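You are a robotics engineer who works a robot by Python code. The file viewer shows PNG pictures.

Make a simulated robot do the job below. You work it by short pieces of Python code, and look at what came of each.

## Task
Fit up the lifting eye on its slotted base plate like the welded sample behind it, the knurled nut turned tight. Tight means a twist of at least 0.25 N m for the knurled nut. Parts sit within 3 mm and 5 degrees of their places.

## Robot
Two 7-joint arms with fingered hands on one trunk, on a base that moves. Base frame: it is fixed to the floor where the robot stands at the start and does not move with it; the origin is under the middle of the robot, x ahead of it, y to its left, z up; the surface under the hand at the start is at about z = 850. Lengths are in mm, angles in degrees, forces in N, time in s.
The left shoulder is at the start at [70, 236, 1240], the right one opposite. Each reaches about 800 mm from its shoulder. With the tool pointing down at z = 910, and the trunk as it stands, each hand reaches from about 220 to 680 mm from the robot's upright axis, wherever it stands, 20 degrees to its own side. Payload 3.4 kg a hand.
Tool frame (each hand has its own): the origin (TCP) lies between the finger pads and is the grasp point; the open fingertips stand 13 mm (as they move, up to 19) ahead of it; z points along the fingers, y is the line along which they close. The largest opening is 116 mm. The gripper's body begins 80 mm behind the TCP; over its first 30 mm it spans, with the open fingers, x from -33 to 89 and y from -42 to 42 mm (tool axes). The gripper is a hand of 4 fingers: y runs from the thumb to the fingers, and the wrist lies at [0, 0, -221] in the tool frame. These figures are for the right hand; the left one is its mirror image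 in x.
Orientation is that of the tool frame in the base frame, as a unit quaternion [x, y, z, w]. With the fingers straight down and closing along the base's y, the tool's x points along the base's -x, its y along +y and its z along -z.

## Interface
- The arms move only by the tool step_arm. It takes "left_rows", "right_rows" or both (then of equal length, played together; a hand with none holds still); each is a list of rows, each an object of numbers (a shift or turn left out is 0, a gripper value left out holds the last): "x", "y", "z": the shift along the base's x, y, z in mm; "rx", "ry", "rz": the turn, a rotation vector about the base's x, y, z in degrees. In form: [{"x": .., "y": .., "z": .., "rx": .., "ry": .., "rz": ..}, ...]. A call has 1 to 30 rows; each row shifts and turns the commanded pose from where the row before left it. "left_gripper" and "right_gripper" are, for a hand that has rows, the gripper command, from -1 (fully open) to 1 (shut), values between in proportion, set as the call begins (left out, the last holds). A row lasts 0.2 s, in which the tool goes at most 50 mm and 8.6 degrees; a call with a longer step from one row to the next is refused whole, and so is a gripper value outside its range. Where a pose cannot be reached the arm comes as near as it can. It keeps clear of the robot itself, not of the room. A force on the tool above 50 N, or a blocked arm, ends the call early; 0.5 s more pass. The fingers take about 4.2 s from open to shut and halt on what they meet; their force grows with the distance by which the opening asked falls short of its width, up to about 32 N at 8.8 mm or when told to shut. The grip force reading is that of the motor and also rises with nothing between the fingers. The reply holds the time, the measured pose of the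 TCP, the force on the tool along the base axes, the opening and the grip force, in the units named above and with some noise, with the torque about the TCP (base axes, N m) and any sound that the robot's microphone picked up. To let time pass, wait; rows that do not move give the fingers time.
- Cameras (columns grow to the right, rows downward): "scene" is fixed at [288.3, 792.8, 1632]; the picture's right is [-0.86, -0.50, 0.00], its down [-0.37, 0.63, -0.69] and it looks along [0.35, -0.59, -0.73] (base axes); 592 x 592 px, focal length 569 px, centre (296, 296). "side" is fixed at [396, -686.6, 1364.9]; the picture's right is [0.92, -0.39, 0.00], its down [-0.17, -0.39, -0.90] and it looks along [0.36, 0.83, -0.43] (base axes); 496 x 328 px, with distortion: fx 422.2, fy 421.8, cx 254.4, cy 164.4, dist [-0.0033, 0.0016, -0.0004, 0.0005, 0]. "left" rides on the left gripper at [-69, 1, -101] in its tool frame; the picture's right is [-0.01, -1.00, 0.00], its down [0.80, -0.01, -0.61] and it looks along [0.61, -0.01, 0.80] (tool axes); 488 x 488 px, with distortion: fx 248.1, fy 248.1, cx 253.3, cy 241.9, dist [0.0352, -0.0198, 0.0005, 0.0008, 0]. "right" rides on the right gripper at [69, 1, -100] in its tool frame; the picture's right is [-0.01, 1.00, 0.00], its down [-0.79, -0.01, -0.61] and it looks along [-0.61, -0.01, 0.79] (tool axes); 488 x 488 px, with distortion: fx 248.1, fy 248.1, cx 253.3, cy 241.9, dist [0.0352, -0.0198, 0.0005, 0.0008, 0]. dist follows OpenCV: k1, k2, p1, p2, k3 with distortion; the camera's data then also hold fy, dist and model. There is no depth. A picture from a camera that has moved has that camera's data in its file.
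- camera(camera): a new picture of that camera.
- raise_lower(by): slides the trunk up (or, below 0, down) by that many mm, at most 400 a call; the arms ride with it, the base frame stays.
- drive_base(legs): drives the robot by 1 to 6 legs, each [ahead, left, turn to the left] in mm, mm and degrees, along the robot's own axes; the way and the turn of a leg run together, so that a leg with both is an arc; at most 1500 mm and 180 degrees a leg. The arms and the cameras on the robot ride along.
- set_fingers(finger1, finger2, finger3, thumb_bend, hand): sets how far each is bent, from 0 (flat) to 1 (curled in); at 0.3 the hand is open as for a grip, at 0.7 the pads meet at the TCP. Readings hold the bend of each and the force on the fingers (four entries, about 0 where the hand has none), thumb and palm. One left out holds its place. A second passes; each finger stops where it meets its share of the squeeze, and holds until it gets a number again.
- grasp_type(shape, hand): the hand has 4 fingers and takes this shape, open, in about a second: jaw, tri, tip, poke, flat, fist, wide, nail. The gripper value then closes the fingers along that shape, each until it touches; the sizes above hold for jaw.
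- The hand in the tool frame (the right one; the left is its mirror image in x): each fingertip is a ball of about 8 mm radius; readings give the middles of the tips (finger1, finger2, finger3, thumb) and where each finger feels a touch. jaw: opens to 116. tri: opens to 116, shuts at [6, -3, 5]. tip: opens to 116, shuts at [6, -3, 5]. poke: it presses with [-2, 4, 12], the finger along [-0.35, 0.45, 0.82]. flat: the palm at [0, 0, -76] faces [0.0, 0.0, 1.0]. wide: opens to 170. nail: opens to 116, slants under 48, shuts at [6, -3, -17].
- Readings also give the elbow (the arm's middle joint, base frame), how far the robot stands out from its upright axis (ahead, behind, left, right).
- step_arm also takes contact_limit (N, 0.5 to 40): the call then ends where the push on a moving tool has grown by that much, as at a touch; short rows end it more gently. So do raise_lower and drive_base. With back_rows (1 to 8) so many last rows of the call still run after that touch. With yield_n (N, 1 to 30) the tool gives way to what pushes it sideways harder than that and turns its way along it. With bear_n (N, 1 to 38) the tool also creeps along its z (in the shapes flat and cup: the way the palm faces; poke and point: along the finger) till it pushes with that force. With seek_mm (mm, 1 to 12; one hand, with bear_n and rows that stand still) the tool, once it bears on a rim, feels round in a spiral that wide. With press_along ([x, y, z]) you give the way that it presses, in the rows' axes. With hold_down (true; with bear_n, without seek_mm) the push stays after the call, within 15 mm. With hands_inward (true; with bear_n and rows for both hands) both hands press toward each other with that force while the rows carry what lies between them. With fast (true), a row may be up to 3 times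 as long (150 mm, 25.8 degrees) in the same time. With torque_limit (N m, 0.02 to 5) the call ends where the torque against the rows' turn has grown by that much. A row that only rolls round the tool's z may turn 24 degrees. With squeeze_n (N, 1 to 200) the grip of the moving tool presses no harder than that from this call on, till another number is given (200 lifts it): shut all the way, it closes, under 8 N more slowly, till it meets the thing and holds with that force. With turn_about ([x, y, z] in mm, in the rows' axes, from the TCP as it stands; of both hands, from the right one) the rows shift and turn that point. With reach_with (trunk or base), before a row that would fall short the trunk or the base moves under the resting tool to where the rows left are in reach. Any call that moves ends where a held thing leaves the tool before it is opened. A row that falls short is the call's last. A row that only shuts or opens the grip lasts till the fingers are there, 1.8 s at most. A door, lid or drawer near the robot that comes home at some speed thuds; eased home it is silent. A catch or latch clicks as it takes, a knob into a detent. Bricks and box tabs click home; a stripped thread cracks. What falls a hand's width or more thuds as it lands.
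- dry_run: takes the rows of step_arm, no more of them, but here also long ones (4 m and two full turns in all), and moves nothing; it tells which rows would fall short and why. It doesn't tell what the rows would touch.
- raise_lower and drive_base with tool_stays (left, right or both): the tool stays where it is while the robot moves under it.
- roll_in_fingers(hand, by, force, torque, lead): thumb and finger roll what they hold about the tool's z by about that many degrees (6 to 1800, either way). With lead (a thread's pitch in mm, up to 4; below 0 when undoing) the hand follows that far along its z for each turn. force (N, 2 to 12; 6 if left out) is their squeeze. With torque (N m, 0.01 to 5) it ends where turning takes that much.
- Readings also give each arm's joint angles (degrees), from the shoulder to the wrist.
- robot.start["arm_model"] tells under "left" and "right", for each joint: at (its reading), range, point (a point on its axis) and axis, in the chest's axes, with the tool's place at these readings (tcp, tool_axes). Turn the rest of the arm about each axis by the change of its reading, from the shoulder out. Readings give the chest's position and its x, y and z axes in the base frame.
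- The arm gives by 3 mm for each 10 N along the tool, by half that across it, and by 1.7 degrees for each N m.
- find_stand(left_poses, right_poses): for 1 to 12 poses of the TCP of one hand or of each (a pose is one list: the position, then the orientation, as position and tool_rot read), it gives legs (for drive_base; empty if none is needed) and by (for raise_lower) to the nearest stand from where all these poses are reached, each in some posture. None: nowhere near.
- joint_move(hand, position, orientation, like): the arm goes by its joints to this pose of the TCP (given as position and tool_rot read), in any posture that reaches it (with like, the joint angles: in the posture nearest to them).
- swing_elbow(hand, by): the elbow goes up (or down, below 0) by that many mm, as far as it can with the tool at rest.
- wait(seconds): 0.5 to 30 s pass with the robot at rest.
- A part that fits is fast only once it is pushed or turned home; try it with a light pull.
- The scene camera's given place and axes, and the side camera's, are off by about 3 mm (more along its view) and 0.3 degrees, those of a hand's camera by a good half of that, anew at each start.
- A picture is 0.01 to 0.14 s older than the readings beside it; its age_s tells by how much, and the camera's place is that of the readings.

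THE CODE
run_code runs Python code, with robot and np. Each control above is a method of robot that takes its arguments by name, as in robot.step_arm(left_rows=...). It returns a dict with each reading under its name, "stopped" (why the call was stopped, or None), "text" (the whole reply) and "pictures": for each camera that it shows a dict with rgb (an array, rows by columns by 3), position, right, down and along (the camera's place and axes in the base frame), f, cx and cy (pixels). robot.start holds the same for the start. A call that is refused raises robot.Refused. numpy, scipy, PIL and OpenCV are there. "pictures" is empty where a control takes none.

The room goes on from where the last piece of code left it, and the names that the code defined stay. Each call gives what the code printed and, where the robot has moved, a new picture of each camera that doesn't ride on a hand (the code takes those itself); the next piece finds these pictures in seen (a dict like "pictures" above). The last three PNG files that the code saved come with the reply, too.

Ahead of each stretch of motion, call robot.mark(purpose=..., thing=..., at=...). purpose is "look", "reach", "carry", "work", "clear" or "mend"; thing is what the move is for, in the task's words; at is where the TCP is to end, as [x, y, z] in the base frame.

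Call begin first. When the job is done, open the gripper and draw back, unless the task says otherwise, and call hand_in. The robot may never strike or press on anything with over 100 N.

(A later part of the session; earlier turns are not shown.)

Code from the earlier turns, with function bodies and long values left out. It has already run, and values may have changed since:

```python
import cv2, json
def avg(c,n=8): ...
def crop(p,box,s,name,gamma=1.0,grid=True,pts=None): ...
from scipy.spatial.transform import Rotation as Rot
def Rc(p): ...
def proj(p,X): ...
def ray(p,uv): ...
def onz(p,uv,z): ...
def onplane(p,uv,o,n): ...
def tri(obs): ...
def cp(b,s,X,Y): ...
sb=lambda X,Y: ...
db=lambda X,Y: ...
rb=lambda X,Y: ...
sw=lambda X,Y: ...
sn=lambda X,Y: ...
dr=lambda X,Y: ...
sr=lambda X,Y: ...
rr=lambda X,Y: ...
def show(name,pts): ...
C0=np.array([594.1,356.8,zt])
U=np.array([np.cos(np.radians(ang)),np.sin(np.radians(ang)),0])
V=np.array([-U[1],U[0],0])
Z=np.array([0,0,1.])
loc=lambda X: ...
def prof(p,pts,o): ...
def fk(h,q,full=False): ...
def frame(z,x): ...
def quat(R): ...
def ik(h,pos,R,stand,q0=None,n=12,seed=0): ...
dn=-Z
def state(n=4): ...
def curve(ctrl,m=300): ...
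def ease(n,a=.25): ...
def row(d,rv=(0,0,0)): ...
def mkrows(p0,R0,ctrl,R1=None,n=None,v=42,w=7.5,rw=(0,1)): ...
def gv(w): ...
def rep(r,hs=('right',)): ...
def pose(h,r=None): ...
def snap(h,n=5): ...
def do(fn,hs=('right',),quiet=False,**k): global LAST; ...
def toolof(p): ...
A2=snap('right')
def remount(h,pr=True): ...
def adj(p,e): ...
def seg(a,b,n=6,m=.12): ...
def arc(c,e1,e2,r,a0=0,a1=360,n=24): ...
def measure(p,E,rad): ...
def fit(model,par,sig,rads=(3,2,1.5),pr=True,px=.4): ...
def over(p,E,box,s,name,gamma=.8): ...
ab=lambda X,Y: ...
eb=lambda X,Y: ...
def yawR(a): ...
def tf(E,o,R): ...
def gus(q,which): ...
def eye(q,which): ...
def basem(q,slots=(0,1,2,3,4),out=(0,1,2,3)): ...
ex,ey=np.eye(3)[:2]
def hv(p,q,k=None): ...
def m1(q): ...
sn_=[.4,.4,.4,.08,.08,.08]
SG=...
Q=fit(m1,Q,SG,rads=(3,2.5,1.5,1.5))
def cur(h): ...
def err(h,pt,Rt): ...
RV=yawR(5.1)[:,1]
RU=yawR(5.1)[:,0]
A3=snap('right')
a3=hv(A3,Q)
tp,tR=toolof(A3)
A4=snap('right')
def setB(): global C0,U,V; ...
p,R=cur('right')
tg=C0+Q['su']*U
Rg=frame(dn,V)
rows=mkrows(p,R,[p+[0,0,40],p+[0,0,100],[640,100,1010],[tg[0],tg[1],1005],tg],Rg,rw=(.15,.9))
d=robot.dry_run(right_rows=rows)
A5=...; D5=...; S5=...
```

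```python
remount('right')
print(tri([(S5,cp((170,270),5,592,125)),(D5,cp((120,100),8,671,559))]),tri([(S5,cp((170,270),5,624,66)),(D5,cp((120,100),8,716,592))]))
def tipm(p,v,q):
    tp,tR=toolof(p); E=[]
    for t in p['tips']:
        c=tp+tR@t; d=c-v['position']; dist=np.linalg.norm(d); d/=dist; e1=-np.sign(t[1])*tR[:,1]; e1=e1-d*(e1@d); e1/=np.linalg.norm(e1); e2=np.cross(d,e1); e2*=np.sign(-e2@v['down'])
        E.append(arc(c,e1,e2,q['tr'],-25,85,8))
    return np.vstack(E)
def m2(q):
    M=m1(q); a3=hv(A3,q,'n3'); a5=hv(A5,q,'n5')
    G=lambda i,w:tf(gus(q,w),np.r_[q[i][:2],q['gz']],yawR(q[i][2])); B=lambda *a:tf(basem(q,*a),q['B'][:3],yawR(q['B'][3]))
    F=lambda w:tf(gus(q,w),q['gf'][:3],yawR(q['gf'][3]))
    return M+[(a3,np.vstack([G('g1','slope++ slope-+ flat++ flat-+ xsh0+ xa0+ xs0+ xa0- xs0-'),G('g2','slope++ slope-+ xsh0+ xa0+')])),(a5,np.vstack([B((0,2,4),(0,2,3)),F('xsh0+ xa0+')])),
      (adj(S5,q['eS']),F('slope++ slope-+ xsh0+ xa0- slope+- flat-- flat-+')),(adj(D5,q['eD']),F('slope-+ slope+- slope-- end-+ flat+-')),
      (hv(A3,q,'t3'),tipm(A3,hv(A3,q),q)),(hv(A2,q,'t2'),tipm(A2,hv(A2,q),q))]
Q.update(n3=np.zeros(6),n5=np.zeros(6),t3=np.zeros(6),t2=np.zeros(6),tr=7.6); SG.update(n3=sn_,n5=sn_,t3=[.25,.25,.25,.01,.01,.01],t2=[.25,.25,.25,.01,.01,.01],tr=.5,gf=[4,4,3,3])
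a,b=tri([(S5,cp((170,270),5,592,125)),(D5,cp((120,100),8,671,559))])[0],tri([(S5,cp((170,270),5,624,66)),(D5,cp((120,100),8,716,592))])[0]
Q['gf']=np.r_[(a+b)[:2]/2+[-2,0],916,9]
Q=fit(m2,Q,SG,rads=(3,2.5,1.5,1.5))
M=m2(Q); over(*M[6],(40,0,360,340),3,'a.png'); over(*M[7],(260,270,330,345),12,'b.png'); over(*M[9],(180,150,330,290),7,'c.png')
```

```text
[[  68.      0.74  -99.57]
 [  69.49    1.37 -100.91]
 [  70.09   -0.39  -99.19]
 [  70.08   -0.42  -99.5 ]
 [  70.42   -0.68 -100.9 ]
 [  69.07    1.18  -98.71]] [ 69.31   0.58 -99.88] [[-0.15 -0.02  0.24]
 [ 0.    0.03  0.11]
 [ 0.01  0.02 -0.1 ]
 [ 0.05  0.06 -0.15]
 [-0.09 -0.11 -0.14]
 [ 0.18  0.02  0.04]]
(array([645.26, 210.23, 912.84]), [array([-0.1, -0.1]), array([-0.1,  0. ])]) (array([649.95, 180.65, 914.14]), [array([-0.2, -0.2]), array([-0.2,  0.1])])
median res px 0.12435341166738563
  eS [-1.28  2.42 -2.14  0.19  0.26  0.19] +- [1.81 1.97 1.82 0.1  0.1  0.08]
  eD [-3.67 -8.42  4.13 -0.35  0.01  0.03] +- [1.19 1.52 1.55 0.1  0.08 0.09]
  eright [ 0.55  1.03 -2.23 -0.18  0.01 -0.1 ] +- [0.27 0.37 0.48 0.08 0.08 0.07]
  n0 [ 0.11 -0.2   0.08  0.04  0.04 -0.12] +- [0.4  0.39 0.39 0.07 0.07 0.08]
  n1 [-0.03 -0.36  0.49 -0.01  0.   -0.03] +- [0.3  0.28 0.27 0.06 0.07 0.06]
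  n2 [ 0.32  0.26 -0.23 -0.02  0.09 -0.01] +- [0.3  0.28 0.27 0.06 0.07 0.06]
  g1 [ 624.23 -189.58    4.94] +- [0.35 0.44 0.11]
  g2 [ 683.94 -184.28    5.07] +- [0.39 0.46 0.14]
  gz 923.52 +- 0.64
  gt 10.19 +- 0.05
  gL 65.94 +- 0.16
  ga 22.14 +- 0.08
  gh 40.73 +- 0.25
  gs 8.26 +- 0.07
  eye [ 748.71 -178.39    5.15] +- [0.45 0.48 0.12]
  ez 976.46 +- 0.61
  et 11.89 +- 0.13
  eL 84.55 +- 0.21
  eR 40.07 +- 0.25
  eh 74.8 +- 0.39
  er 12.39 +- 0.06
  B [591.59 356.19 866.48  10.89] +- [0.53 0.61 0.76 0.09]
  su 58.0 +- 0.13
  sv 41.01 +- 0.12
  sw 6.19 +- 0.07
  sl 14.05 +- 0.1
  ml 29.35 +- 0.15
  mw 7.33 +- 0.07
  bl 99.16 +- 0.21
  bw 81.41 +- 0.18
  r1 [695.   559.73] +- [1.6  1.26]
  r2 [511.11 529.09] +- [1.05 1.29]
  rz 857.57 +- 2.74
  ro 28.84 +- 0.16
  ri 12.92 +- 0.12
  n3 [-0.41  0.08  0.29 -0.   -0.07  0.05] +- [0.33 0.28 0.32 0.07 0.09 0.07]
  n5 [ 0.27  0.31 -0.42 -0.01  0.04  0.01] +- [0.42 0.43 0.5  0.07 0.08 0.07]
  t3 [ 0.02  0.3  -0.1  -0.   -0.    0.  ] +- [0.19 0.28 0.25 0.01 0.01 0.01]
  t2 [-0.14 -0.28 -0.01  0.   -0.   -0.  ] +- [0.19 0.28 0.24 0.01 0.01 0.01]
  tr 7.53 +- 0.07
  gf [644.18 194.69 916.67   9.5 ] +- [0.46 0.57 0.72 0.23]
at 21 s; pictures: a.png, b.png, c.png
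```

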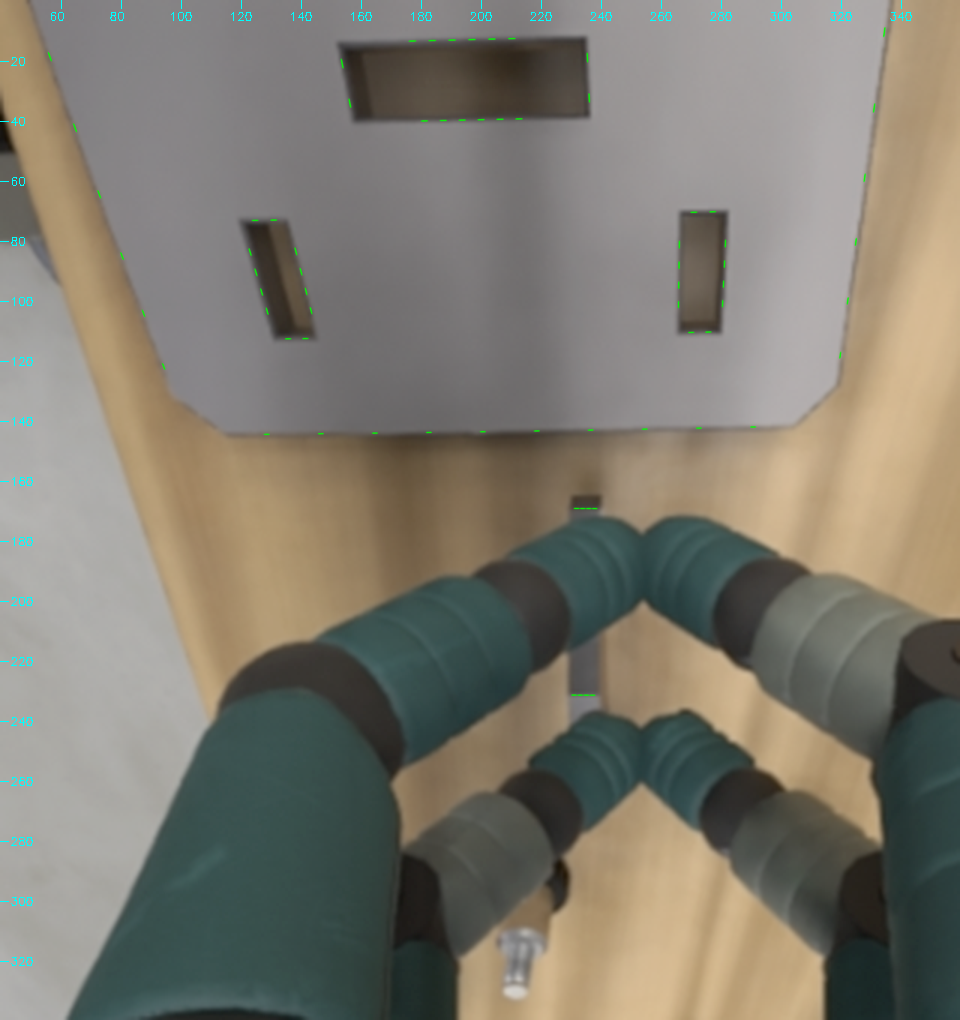

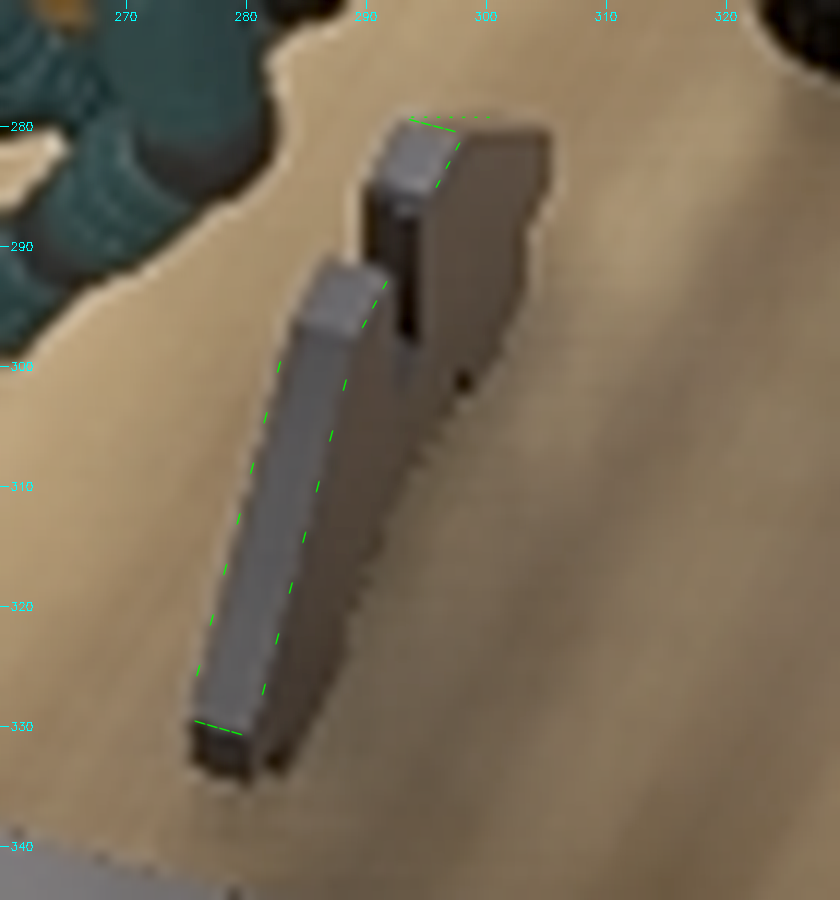

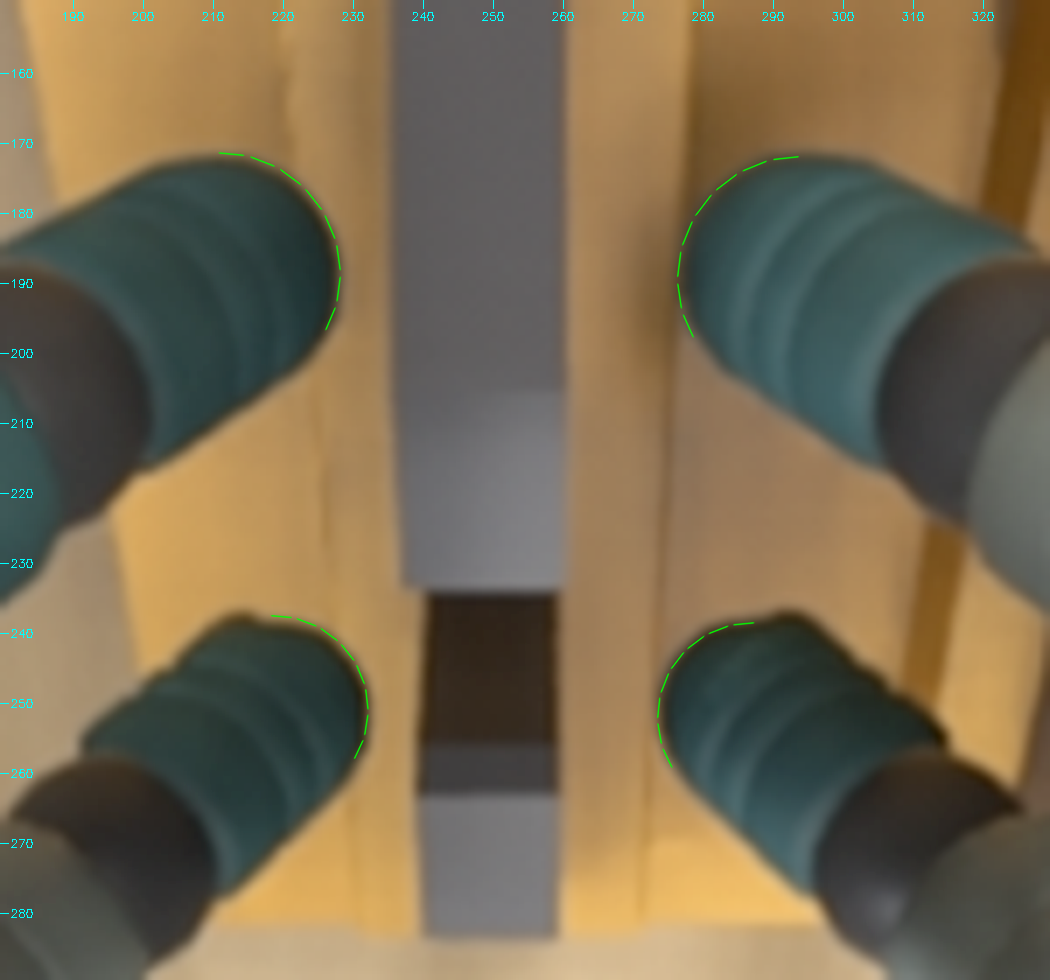

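```python
setB(); p,R=cur('right'); tg=np.r_[Q['gf'][:2],895]; Rg=frame(dn,yawR(9.5)[:,1])
robot.mark(purpose='mend',thing='dropped gusset',at=tg.tolist())
rows=mkrows(p,R,[np.r_[tg[:2],995],np.r_[tg[:2],945],tg],Rg,n=8,rw=(0,.6))
r=do('step_arm',right_rows=rows,right_gripper=gv(28)); err('right',tg,Rg)
A6=snap('right'); remount('right',False)
def pose6(x): return np.array(x[:3]),Rot.from_rotvec(x[3:6],degrees=True).as_matrix()
def fitgus(A,x0,which='slope++ slope-+ flat++ flat-+ xsh0+ xa0+ xs0+ xa0- xs0- flat+- flat--',rads=(6,3,1.5),name='a.png',box=(150,10,360,340)):
    v=hv(A,Q); m=lambda q:[(v,tf(gus(Q,which),*pose6(q['x'])))]
    x=fit(m,dict(x=np.array(x0,float)),dict(x=[3,3,3,2,2,2]),rads=rads)['x']; over(*m(dict(x=x))[0],box,3,name)
    tp,tR=toolof(A); o,Rx=pose6(x); print('in tool',tR.T@(o-tp),'rot',Rot.from_matrix(tR.T@Rx@frame(dn,ey)).as_rotvec(degrees=True)); return x
x6=fitgus(A6,np.r_[Q['gf'][:3],0,0,9.5])
```

```text
time_s: 23.4
right_position: [644.7, 195.8, 893.8]
right_tool_rot: [0.647, 0.763, -0.001, -0.002]
right_wrist_force: [-0.6, 0.9, 0.3]
right_ft_torque: [-0.01, -0.02, 0.03]
right_gripper_width: 28.4
right_finger_force: 0.0
right_shape: jaw
right_bend: [0.6, 0.6, 0.6, 0.6]
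right_finger forces: [0.0, 0.1, 0.0, 0.1, 0.0, 0.1]
right_fingertips: [[19.9, 22.0, 4.7], [-19.2, 22.0, 4.3], [-19.2, -22.3, 4.8], [18.7, -21.7, 5.4]]
right_joint angles: [66.2, 75.1, -90.9, 129.5, 69.8, -75.8, 65.4]
right_elbow: [542.1, -83.4, 1200.9]
right joints allow a turn about the tool's z of: [100.0, -240.0]
robot x, y, heading: [238.8, 341.1, 17.7]
chest position: [240.0, 341.2, 1241.0]
  pose right [643.73 195.09 896.71] err [-0.45  0.4   1.71] [-0.02  0.19 -0.09]
median res px 0.1495369308191133
  x [644.18 194.82 918.26   0.38  -0.09   9.81] +- [0.06 0.12 0.15 0.18 0.36 0.18]
in tool [ -0.39   0.25 -21.82] rot [-0.31  0.34 -0.4 ]
at 23 s; pictures: scene, side, a.png
```

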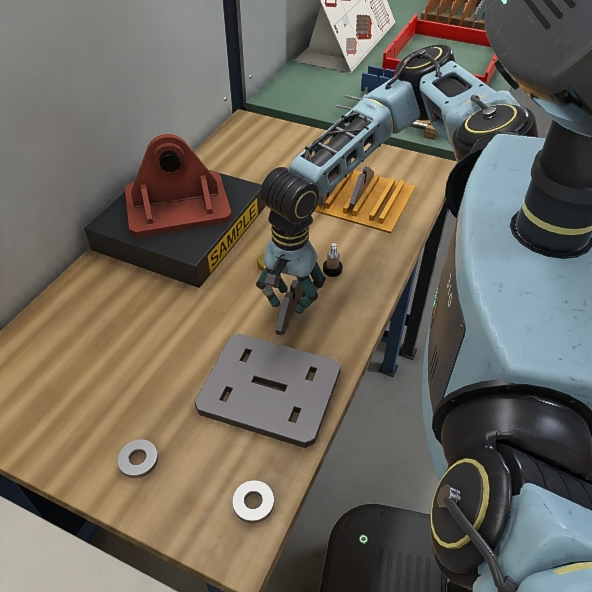

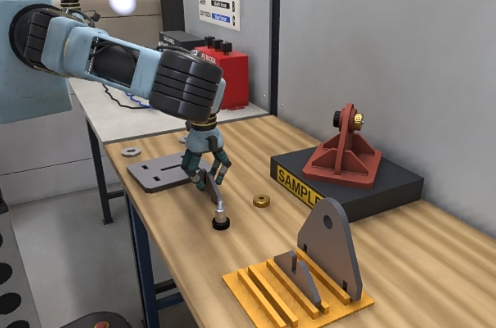

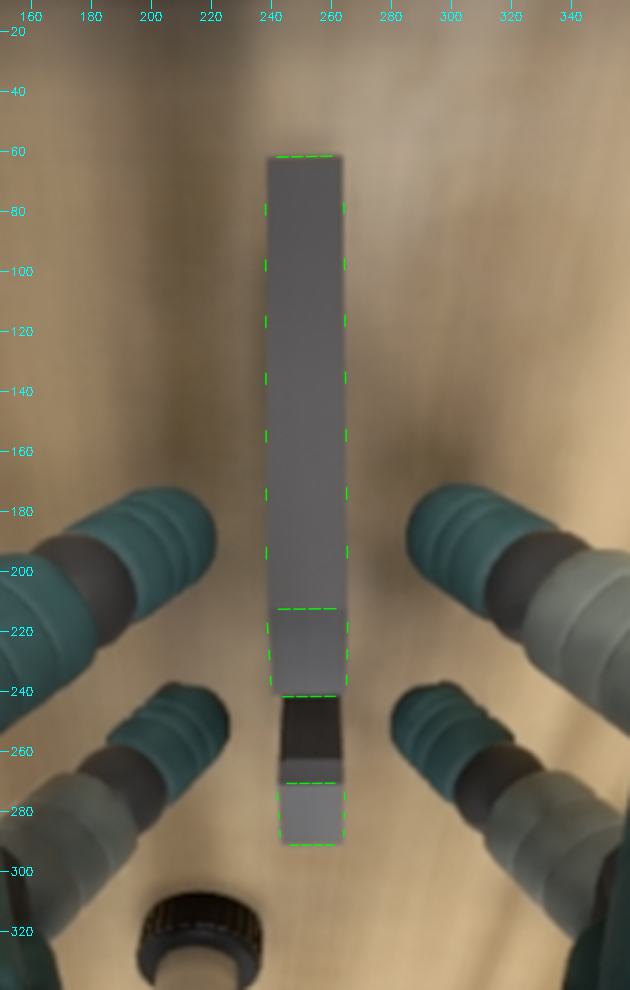

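```python
z0=row((0,0,0))
r=do('step_arm',right_rows=[z0]*6,right_gripper=1)
A7=snap('right'); x7=fitgus(A7,x6)
r=do('step_arm',right_rows=[row((0,0,3)),row((0,0,5)),z0,z0,z0])
A8=snap('right'); x8=fitgus(A8,x7+[0,0,8,0,0,0],name='b.png')
r=do('wait',seconds=1.0)
A9=snap('right'); x9=fitgus(A9,x8,name='c.png')
```

```text
time_s: 26.5
right_position: [645.2, 195.3, 893.5]
right_tool_rot: [0.647, 0.763, 0.0, -0.002]
right_wrist_force: [0.5, 0.2, 0.3]
right_mean force: [-0.11, 0.02, 0.2]
right_ft_torque: [-0.04, 0.04, -0.02]
right_gripper_width: 6.2
right_finger_force: 32.0
right_shape: jaw
right_bend: [0.69, 0.69, 0.69, 0.68]
right_finger forces: [30.8, 27.9, 28.5, 0.1, 30.5, 0.1]
right_fingertips: [[18.9, 10.0, 5.1], [-18.4, 9.9, 4.6], [-19.3, -9.0, 4.6], [19.1, -8.5, 3.1]]
right_touch: [[19.2, 5.1, 3.8], [-19.3, 5.2, 4.0], [-19.4, -4.2, 5.0], [18.4, -4.8, 3.7]]
right_joint angles: [66.2, 75.2, -90.9, 129.5, 69.8, -75.7, 65.3]
right_elbow: [542.4, -80.1, 1200.7]
right joints allow a turn about the tool's z of: [100.0, -240.0]
robot x, y, heading: [238.8, 341.1, 17.7]
chest position: [240.2, 341.2, 1241.0]
median res px 0.17574896861500555
  x [644.89 194.78 918.46   0.35   0.57   9.78] +- [0.06 0.13 0.15 0.19 0.34 0.17]
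in tool [ -0.48   0.63 -22.56] rot [ 0.44  0.25 -0.34]
time_s: 27.6
right_position: [643.8, 194.7, 904.5]
right_tool_rot: [0.647, 0.763, -0.001, -0.002]
right_wrist_force: [0.2, -0.3, -3.9]
right_mean force: [-0.15, 0.03, -3.86]
right_ft_torque: [-0.01, 0.0, -0.01]
right_gripper_width: 6.2
right_finger_force: 32.4
right_shape: jaw
right_bend: [0.69, 0.69, 0.69, 0.68]
right_finger forces: [30.5, 27.9, 28.3, 0.0, 30.0, 0.1]
right_fingertips: [[19.0, 9.0, 3.7], [-18.4, 9.9, 4.6], [-19.3, -9.0, 4.6], [19.1, -8.5, 3.1]]
right_touch: [[19.0, 4.2, 4.4], [-18.4, 4.8, 4.2], [-18.1, -4.9, 3.8], [18.7, -5.4, 3.1]]
right_joint angles: [67.0, 76.0, -89.9, 130.5, 71.0, -76.8, 65.2]
right_elbow: [540.5, -82.9, 1206.3]
right joints allow a turn about the tool's z of: [100.0, -240.0]
robot x, y, heading: [238.8, 341.1, 17.7]
chest position: [241.4, 341.0, 1241.8]
median res px 0.21868695584387537
  x [645.17 193.49 926.35   0.35   0.78   9.82] +- [0.06 0.13 0.15 0.19 0.34 0.18]
in tool [ -0.41   0.61 -22.64] rot [ 0.53  0.36 -0.36]
time_s: 28.6
right_position: [643.9, 194.5, 904.4]
right_tool_rot: [0.647, 0.763, 0.0, -0.002]
right_wrist_force: [0.1, 0.1, -4.8]
right_mean force: [-0.17, 0.28, -4.21]
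right_ft_torque: [-0.01, 0.0, -0.01]
right_gripper_width: 6.2
right_finger_force: 32.3
right_shape: jaw
right_bend: [0.69, 0.69, 0.69, 0.68]
right_finger forces: [30.7, 27.8, 28.2, 0.1, 30.1, 0.0]
right_fingertips: [[19.0, 9.0, 3.7], [-18.4, 9.9, 4.6], [-19.3, -9.0, 4.6], [19.1, -8.5, 3.1]]
right_touch: [[19.2, 4.6, 4.1], [-18.7, 4.7, 4.4], [-19.6, -4.8, 4.0], [18.7, -4.9, 3.3]]
right_joint angles: [67.0, 76.0, -89.9, 130.5, 71.0, -76.8, 65.2]
right_elbow: [540.5, -82.9, 1206.3]
robot x, y, heading: [238.8, 341.1, 17.7]
chest position: [241.4, 341.0, 1241.8]
median res px 0.20081870088449844
  x [645.27 193.33 926.26   0.29   0.75   9.81] +- [0.06 0.13 0.15 0.18 0.34 0.17]
in tool [ -0.44   0.61 -22.61] rot [ 0.51  0.33 -0.36]
at 29 s; pictures: scene, side, a.png, b.png, c.png
```

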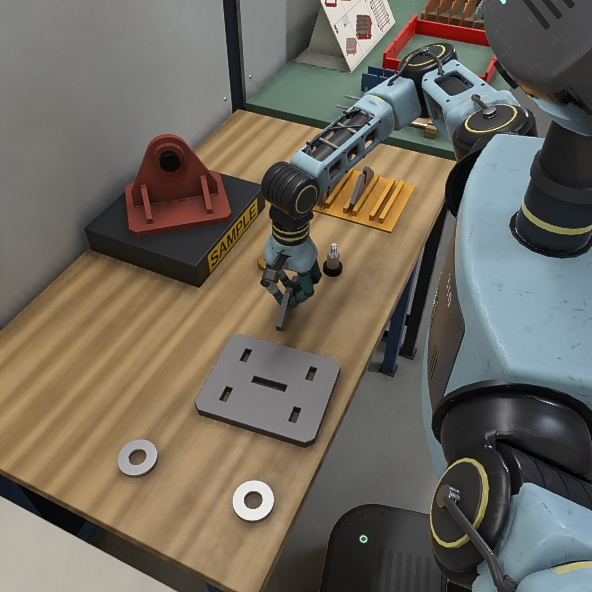

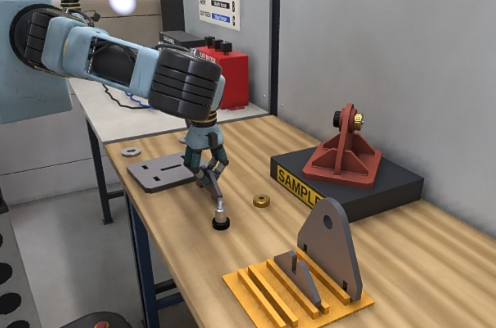

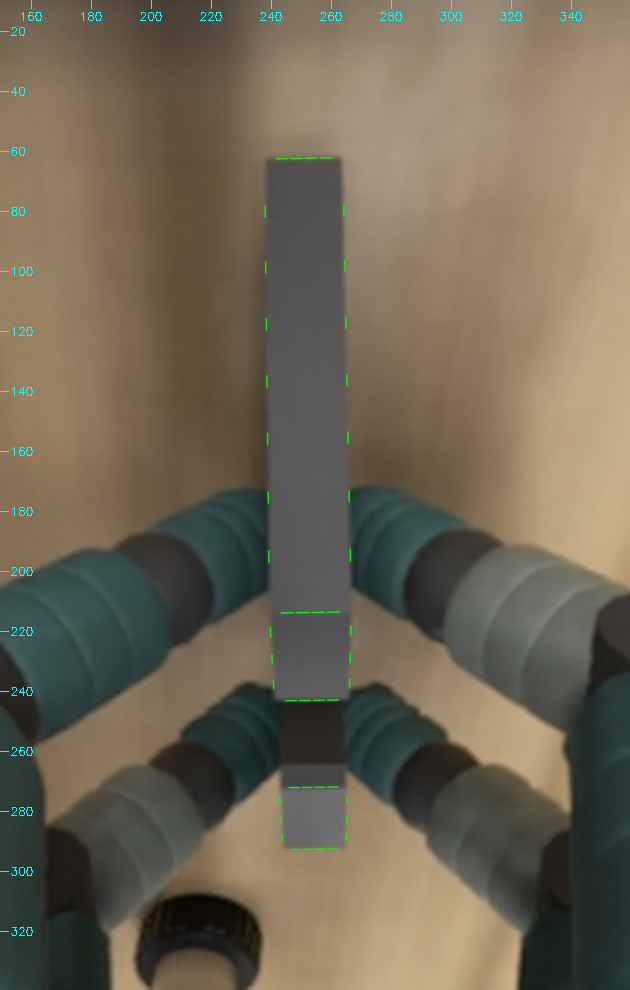

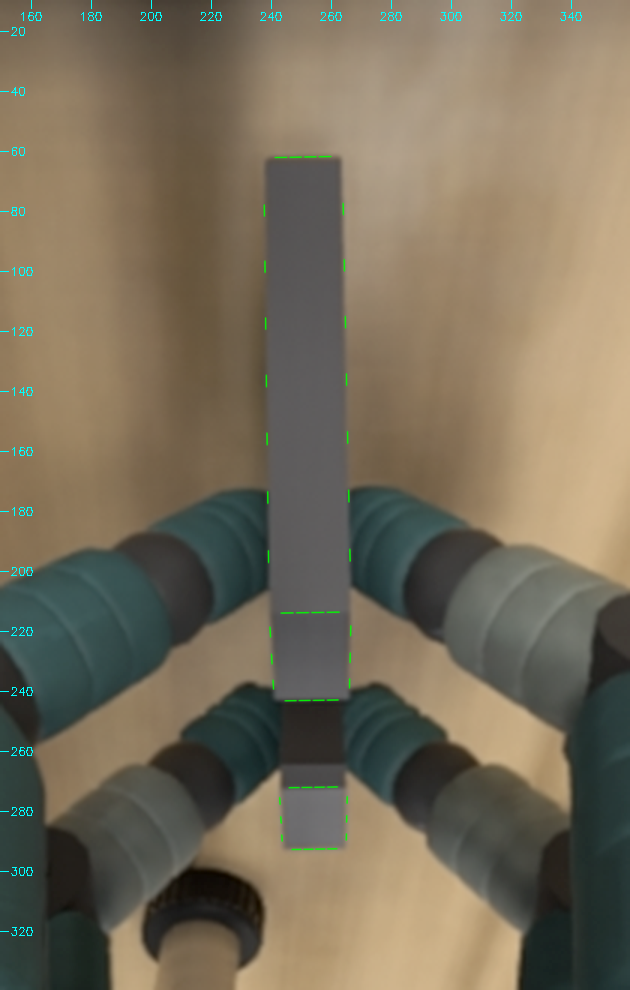

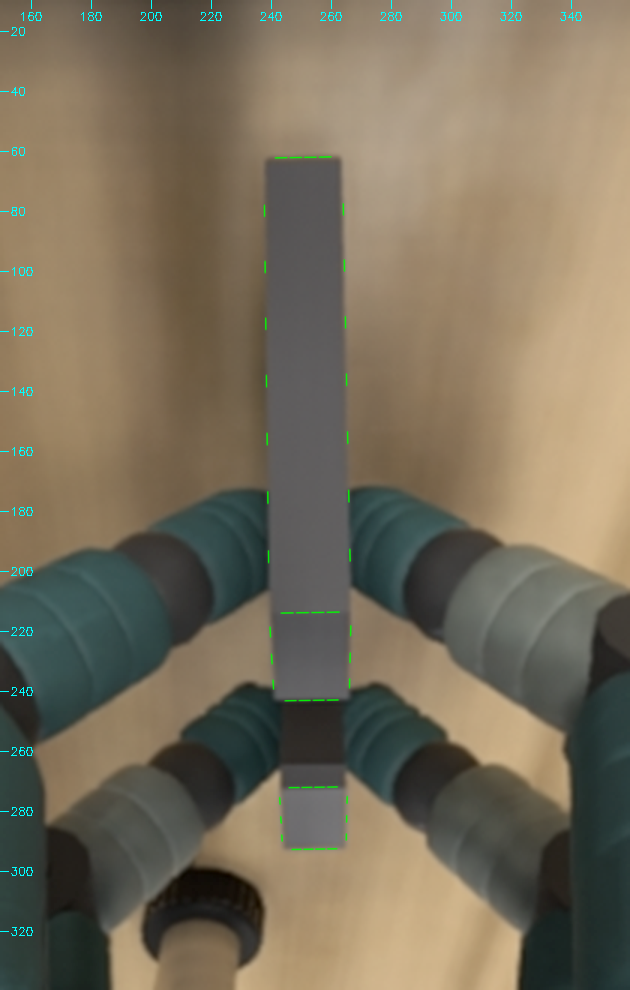

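```python
def est(h):
    p1,R1=cur(h); p2,R2=pose(h); return (p1+p2)/2,Rot.from_matrix([R1,R2]).mean().as_matrix()
p,R=est('right'); print(p)
tg=C0+Q['su']*U-.5*U+.4*V; tg[2]=918; Rg=frame(dn,yawR(10.9-.3)[:,1])
robot.mark(purpose='carry',thing='first gusset to the far slots of the base plate',at=[float(tg[0]),float(tg[1]),897])
rows=mkrows(p,R,[p+[0,2,28],np.r_[tg[:2],930]-15*V,tg],Rg,n=10)
r=do('step_arm',right_rows=rows); err('right',tg,Rg)
A10=snap('right'); S10=avg('scene',6)
over(hv(A10,Q),tf(basem(Q),C0,yawR(Q['B'][3])),(0,0,488,400),2,'a.png'); crop(S10,(190,290,310,420),8,'b.png')
```

```text
[644.21 194.08 904.02]
time_s: 31.8
right_position: [647.8, 369.0, 916.3]
right_tool_rot: [0.64, 0.769, 0.0, 0.0]
right_wrist_force: [-0.9, -0.6, -4.0]
right_ft_torque: [-0.01, 0.0, 0.0]
right_gripper_width: 6.2
right_finger_force: 32.4
right_shape: jaw
right_bend: [0.69, 0.69, 0.69, 0.68]
right_finger forces: [31.5, 27.3, 28.0, 0.0, 30.9, 0.1]
right_fingertips: [[19.0, 9.0, 3.7], [-18.4, 9.9, 4.6], [-19.3, -9.0, 4.6], [18.9, -10.3, 4.9]]
right_touch: [[19.1, 5.1, 4.2], [-19.2, 5.6, 3.7], [-19.2, -5.7, 3.1], [18.9, -5.5, 3.6]]
right_joint angles: [73.0, 38.6, -90.4, 112.9, 73.3, -85.1, 82.5]
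right_elbow: [633.6, 66.0, 1174.0]
right joints allow a turn about the tool's z of: [90.0, -250.0]
robot x, y, heading: [238.8, 341.1, 17.7]
chest position: [241.2, 342.2, 1240.7]
  pose right [648.77 368.76 916.15] err [ 0.79  1.32 -1.85] [ 0.1  -0.02 -0.1 ]
at 32 s; pictures: scene, side, a.png, b.png
```

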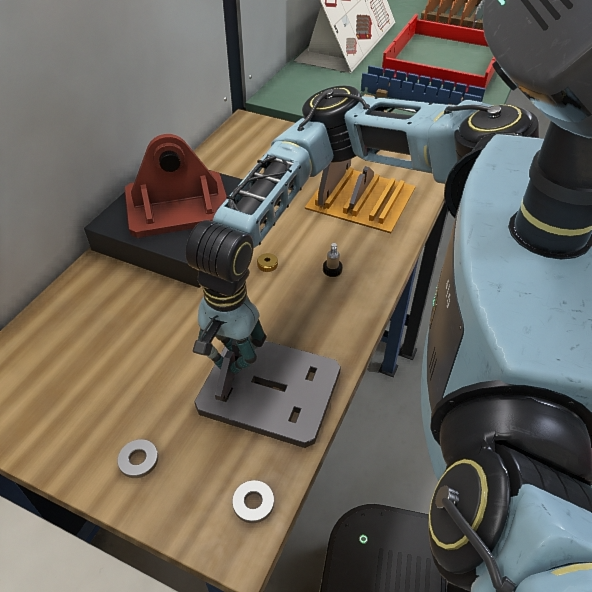

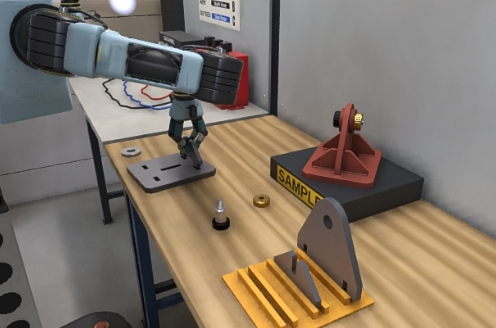

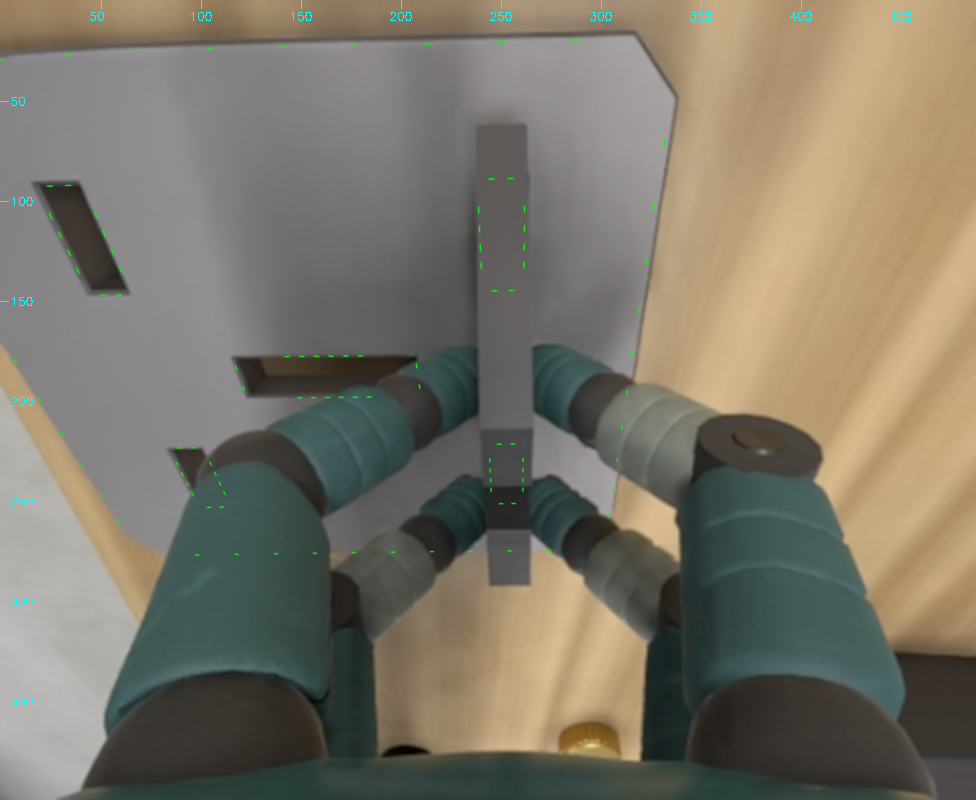

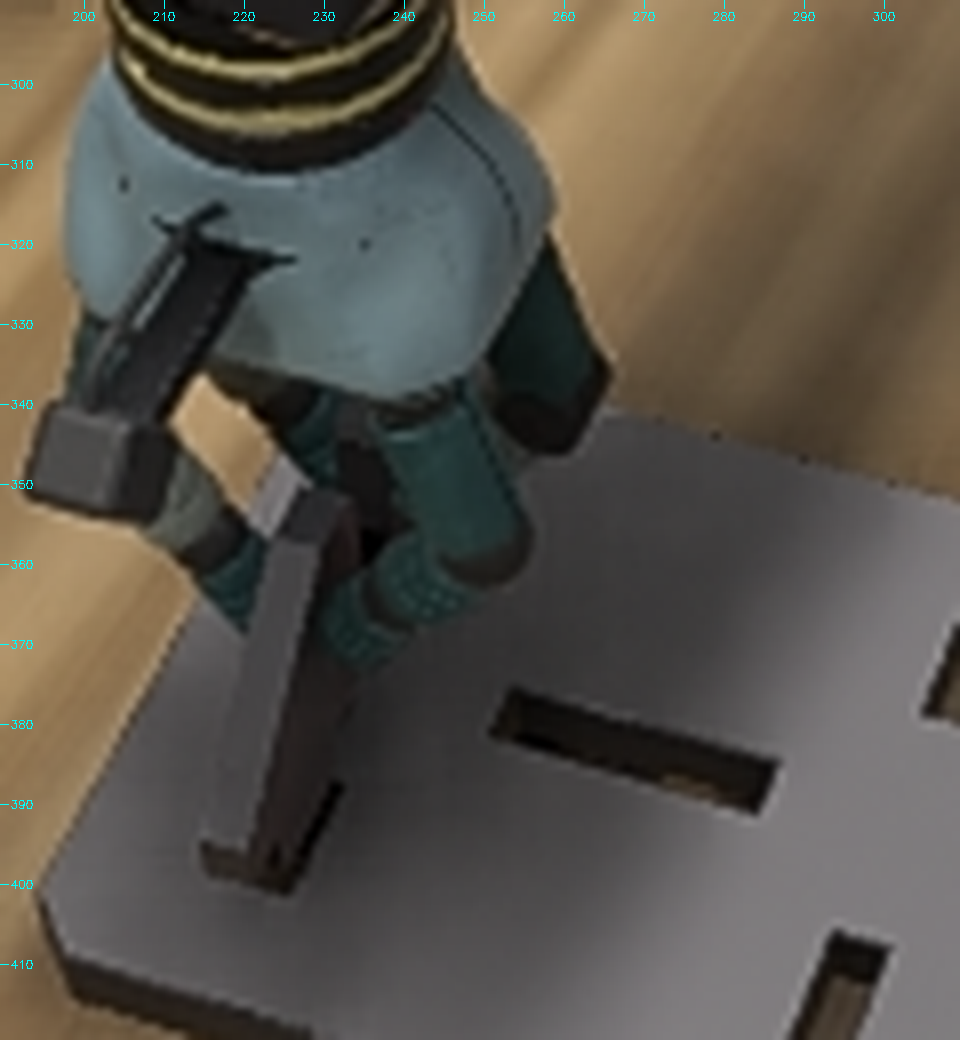

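```python
def handmask(A,extra=None):
    im=A['rgb'].astype(float); m=((im[...,1]-im[...,0]>4)&(im[...,2]-im[...,0]>0)).astype(np.uint8)
    tp,tR=toolof(A); v=hv(A,Q)
    for t in A['tips']:
        s=np.sign(t[1]); k=np.array([t[0],s*(38+.5*abs(t[1])),-32]); b=np.array([t[0],s*30,-76])
        for a0,a1,rr_ in[(t,k,11),(k,b,14)]:
            for f in np.linspace(0,1,8):
                c=tp+tR@(a0+(a1-a0)*f); dep=(c-v['position'])@v['along']; uv=proj(v,c)[0]
                cv2.circle(m,(int(uv[0]),int(uv[1])),int(248*(rr_ if a0 is not t else 8.5+4*f)/dep),1,-1)
    if extra is not None: cv2.fillPoly(m,[np.array(extra,np.int32)],1)
    A['mask']=cv2.dilate(m,np.ones((3,3),np.uint8)); return m
def basem2(q):
    E=[]
    for cx,cy,hx,hy in [(q['su'],-q['sv'],q['sw'],q['sl']),(q['su'],q['sv'],q['sw'],q['sl']),(-q['su'],-q['sv'],q['sw'],q['sl']),(-q['su'],q['sv'],q['sw'],q['sl']),(0,0,q['ml'],q['mw'])]:
        for s in(1,-1): E+=[seg([cx+s*hx,cy-hy,0],[cx+s*hx,cy+hy,0],int(hy/2.5)+1,.15),seg([cx-hx,cy+s*hy,0],[cx+hx,cy+s*hy,0],int(hx/2.5)+1,.15)]
    a,b=q['bl'],q['bw']
    return np.vstack(E+[seg([a,-b,0],[a,b,0],16),seg([-a,b,0],[a,b,0],16),seg([-a,-b,0],[a,-b,0],16)])
def fitbase(A,extra=None,name='b.png'):
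    handmask(A,extra); v=hv(A,Q); m=lambda q:[(v,tf(basem2({**Q,**q}),*pose6(q['x'])))]
    q=fit(m,dict(x=np.r_[C0,0,0,Q['B'][3]],sw=6.6,sl=14.6,ml=29.7,mw=7.6),dict(x=[3,3,3,.3,.3,1],sw=.4,sl=.4,ml=.4,mw=.4),rads=(6,3,1.5,1.5)); over(*m(q)[0],(0,0,488,320),2,name); del A['mask']; return q['x']
xb=fitbase(A10,[(233,55),(270,55),(270,296),(238,296)])
def carry_pose(x,Aa,Ab):
    pa,Ra=toolof(Aa);pb,Rb=toolof(Ab);o,R=pose6(x); return np.r_[pb+Rb@Ra.T@(o-pa),Rot.from_matrix(Rb@Ra.T@R).as_rotvec(degrees=True)]
xg=fitgus(A10,carry_pose(x9,A9,A10),rads=(2,1.5))
def rel(xb,xg,loc):
    ob,Rb=pose6(xb);og,Rg_=pose6(xg); return Rb.T@(og+Rg_@np.array(loc)-ob),Rot.from_matrix(Rb.T@Rg_).as_rotvec(degrees=True)
print(rel(xb,xg,[0,0,-65]),rel(xb,carry_pose(x9,A9,A10),[0,0,-65]))
```

```text
median res px 0.0
  x [592.6  356.93 868.62   0.46  -0.08  10.77] +- [0.16 0.06 0.21 0.25 0.26 0.06]
  sw 6.32 +- 0.08
  sl 14.54 +- 0.16
  ml 29.45 +- 0.21
  mw 7.76 +- 0.12
median res px 0.19146187368954615
  x [649.45 368.35 938.66   0.69   0.4   11.  ] +- [0.06 0.1  0.15 0.15 0.35 0.19]
in tool [ -0.49   0.6  -22.51] rot [ 0.38  0.62 -0.5 ]
(array([57.61,  1.44,  4.91]), array([0.27, 0.46, 0.22])) (array([57.46,  1.17,  5.01]), array([-0.02,  0.6 ,  0.08]))
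at 32 s; pictures: b.png, a.png
```

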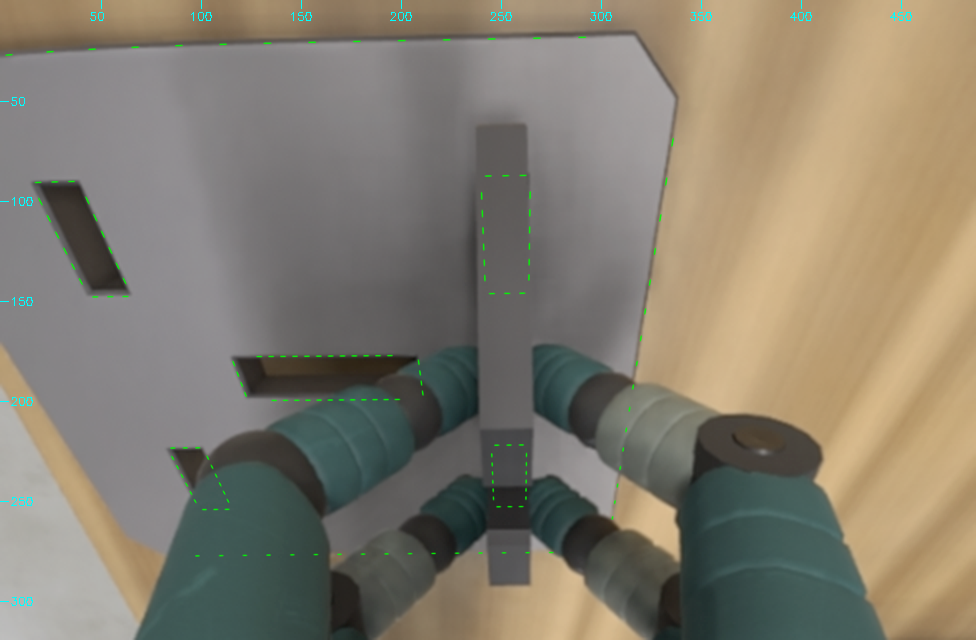

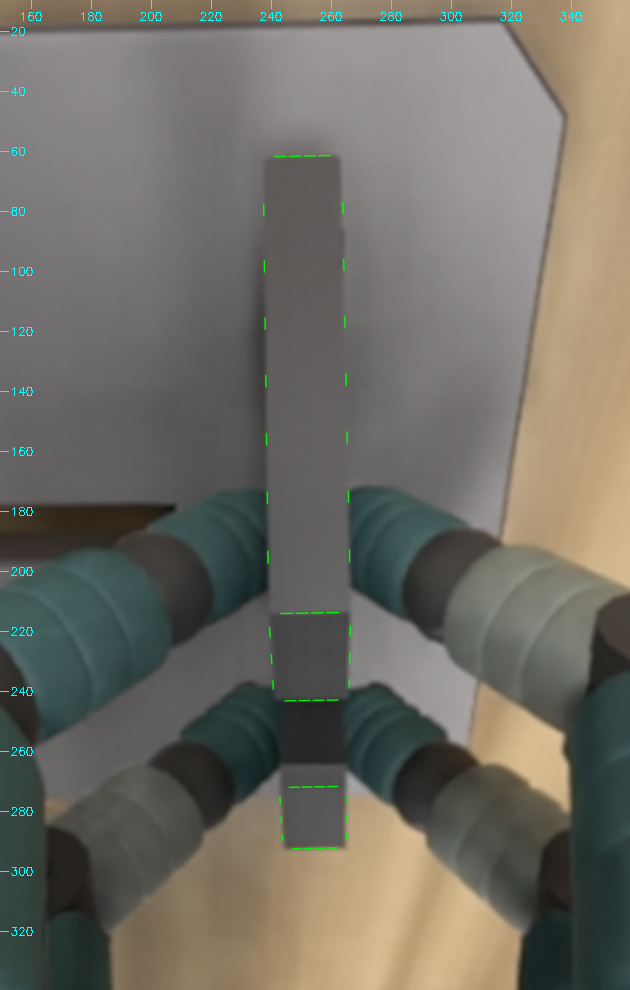

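```python
r=do('step_arm',right_rows=[row(.4*U-1.2*V-2*Z)]+[row((0,0,-3.5))]*3+[row((0,0,-2))]*4,contact_limit=7)
A11=snap('right')
xb=fitbase(A11,[(233,55),(270,55),(270,296),(238,296)]); xg=fitgus(A11,carry_pose(x9,A9,A11),rads=(2,1.5)); print(rel(xb,xg,[0,0,-65]))
```

```text
time_s: 33.7
right_position: [648.7, 368.8, 897.8]
right_tool_rot: [0.64, 0.769, 0.0, 0.0]
right_wrist_force: [0.1, 1.9, -2.4]
right_ft_torque: [0.0, -0.03, 0.0]
right_gripper_width: 6.4
right_finger_force: 31.6
right_shape: jaw
right_bend: [0.69, 0.69, 0.69, 0.68]
right_finger forces: [32.9, 27.7, 28.4, 0.1, 31.7, 0.1]
right_fingertips: [[19.0, 9.0, 3.7], [-18.4, 9.9, 4.6], [-19.3, -9.0, 4.6], [18.9, -10.3, 4.9]]
right_touch: [[19.2, 5.2, 4.3], [-19.0, 4.7, 3.9], [-19.2, -4.7, 4.1], [18.6, -4.8, 3.7]]
right_joint angles: [71.1, 38.4, -91.5, 111.5, 71.1, -83.2, 82.0]
right_elbow: [631.3, 62.9, 1165.4]
right joints allow a turn about the tool's z of: [90.0, -250.0]
robot x, y, heading: [238.8, 341.1, 17.7]
chest position: [241.0, 342.7, 1240.7]
Traceback (most recent call last):
  File "code25", line 4, in <module>
    xb=fitbase(A11,[(233,55),(270,55),(270,296),(238,296)]); xg=fitgus(A11,carry_pose(x9,A9,A11),rads=(2,1.5)); print(rel(xb,xg,[0,0,-65]))
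  File "code24", line 21, in fitbase
    q=fit(m,dict(x=np.r_[C0,0,0,Q['B'][3]],sw=6.6,sl=14.6,ml=29.7,mw=7.6),dict(x=[3,3,3,.3,.3,1],sw=.4,sl=.4,ml=.4,mw=.4),rads=(6,3,1.5,1.5)); over(*m(q)[0],(0,0,488,320),2,name); del A['mask']; return q['x']
  File "code15", line 44, in fit
    s=least_squares(f,y,loss='cauchy',f_scale=2.,diff_step=None,max_nfev=25); y=s.x
  File "code15", line 43, in <lambda>
    f=lambda y:np.concatenate([((proj(p,E[:,:3])-m[0])*m[1]).sum(1)*m[2]/px for (p,E),m in zip(model(un(x0+y*sg)),ms)]+[y])
                                 ~~~~~~~~~~~~~~~^~~~~
ValueError: operands could not be broadcast together with shapes (150,2) (152,2)
at 34 s; pictures: scene, side
```

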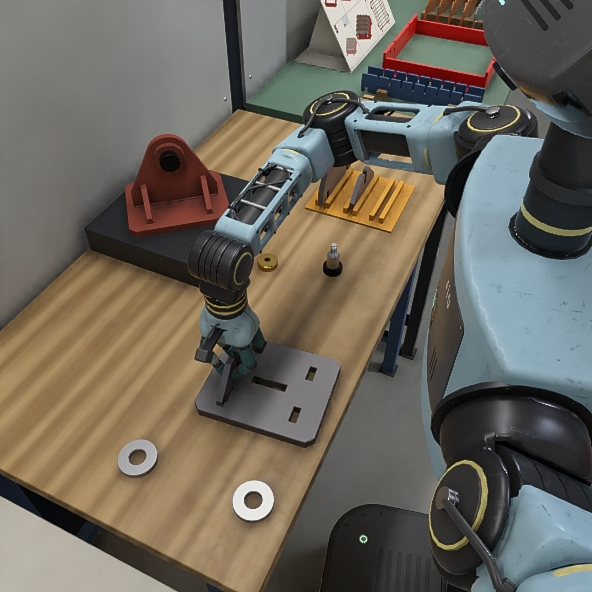

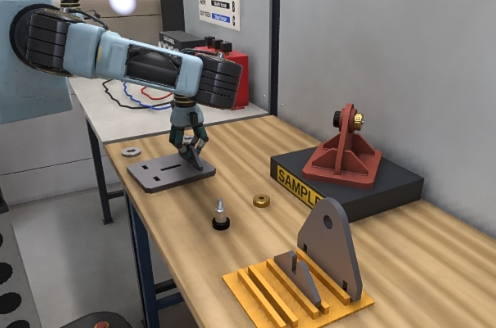

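```python
def basem2(q):
    E=[]
    for i,(cx,cy,hx,hy) in enumerate([(q['su'],-q['sv'],q['sw'],q['sl']),(q['su'],q['sv'],q['sw'],q['sl']),(-q['su'],-q['sv'],q['sw'],q['sl']),(-q['su'],q['sv'],q['sw'],q['sl']),(0,0,q['ml'],q['mw'])]):
        for s in(1,-1): E+=[seg([cx+s*hx,cy-hy,0],[cx+s*hx,cy+hy,0],6 if i<4 else 4,.15),seg([cx-hx,cy+s*hy,0],[cx+hx,cy+s*hy,0],3 if i<4 else 12,.15)]
    a,b=q['bl'],q['bw']
    return np.vstack(E+[seg([a,-b,0],[a,b,0],16),seg([-a,b,0],[a,b,0],16),seg([-a,-b,0],[a,-b,0],16)])
GM=[(233,55),(270,55),(270,296),(238,296)]
xb=fitbase(A11,GM); xg=fitgus(A11,carry_pose(x9,A9,A11),rads=(2,1.5)); print(rel(xb,xg,[0,0,-65]))
robot.mark(purpose='work',thing='first gusset, pressed home in its slots',at=[648.5,368,896])
r=do('step_arm',right_rows=[row((0,0,-1))]*5,contact_limit=5)
A12=snap('right');xb=fitbase(A12,GM); xg=fitgus(A12,carry_pose(x9,A9,A12),rads=(2,1.5)); print(rel(xb,xg,[0,0,-65]))
crop(avg('scene',5),(190,330,270,420),10,'a.png',.6);crop(avg('side',5),(165,130,225,185),14,'b.png',.6)
```

```text
median res px 0.0
  x [591.68 356.78 867.44   0.07   0.04  10.71] +- [0.13 0.05 0.12 0.14 0.2  0.05]
  sw 5.4 +- 0.08
  sl 14.25 +- 0.11
  ml 30.14 +- 0.21
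  mw 7.56 +- 0.12
median res px 0.1401485203194989
  x [648.54 367.19 920.49   1.07  -0.21  11.02] +- [0.06 0.1  0.14 0.15 0.4  0.18]
in tool [ -0.41   0.49 -22.75] rot [-0.24  0.86 -0.68]
(array([ 58.16,   0.83, -11.9 ]), array([ 0.96, -0.34,  0.31]))
time_s: 34.9
right_position: [648.8, 368.9, 897.8]
right_tool_rot: [0.64, 0.769, 0.0, 0.001]
right_wrist_force: [-0.6, 0.6, -4.1]
right_ft_torque: [0.02, -0.03, -0.04]
right_gripper_width: 6.4
right_finger_force: 31.4
right_shape: jaw
right_bend: [0.69, 0.69, 0.69, 0.68]
right_finger forces: [33.0, 27.4, 28.5, 0.1, 31.9, 0.0]
right_fingertips: [[19.0, 9.0, 3.7], [-18.4, 9.9, 4.6], [-19.3, -9.0, 4.6], [18.9, -10.3, 4.9]]
right_touch: [[18.4, 5.0, 3.7], [-18.9, 5.1, 4.4], [-19.2, -5.2, 4.3], [18.8, -5.4, 3.7]]
right_joint angles: [71.1, 38.3, -91.5, 111.4, 71.1, -83.3, 82.0]
right_elbow: [634.0, 63.7, 1165.1]
right joints allow a turn about the tool's z of: [90.0, -250.0]
robot x, y, heading: [238.8, 341.1, 17.7]
chest position: [241.0, 342.5, 1240.6]
stopped in row 4 (right hand): the force on the tool changed by as much as was asked; the commanded pose now lies on the row's line, as far along as the tool got
median res px 0.0
  x [591.9  356.73 868.11   0.11  -0.    10.69] +- [0.13 0.05 0.12 0.14 0.19 0.05]
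  sw 5.39 +- 0.08
  sl 14.27 +- 0.12
  ml 30.14 +- 0.2
  mw 7.68 +- 0.12
median res px 0.14281892061720686
  x [648.71 367.3  920.47   0.86  -0.19  10.98] +- [0.06 0.1  0.14 0.15 0.41 0.18]
in tool [ -0.39   0.48 -22.72] rot [-0.21  0.74 -0.66]
(array([ 58.09,   0.79, -12.65]), array([ 0.73, -0.26,  0.3 ]))
at 35 s; pictures: scene, side, a.png, b.png
```

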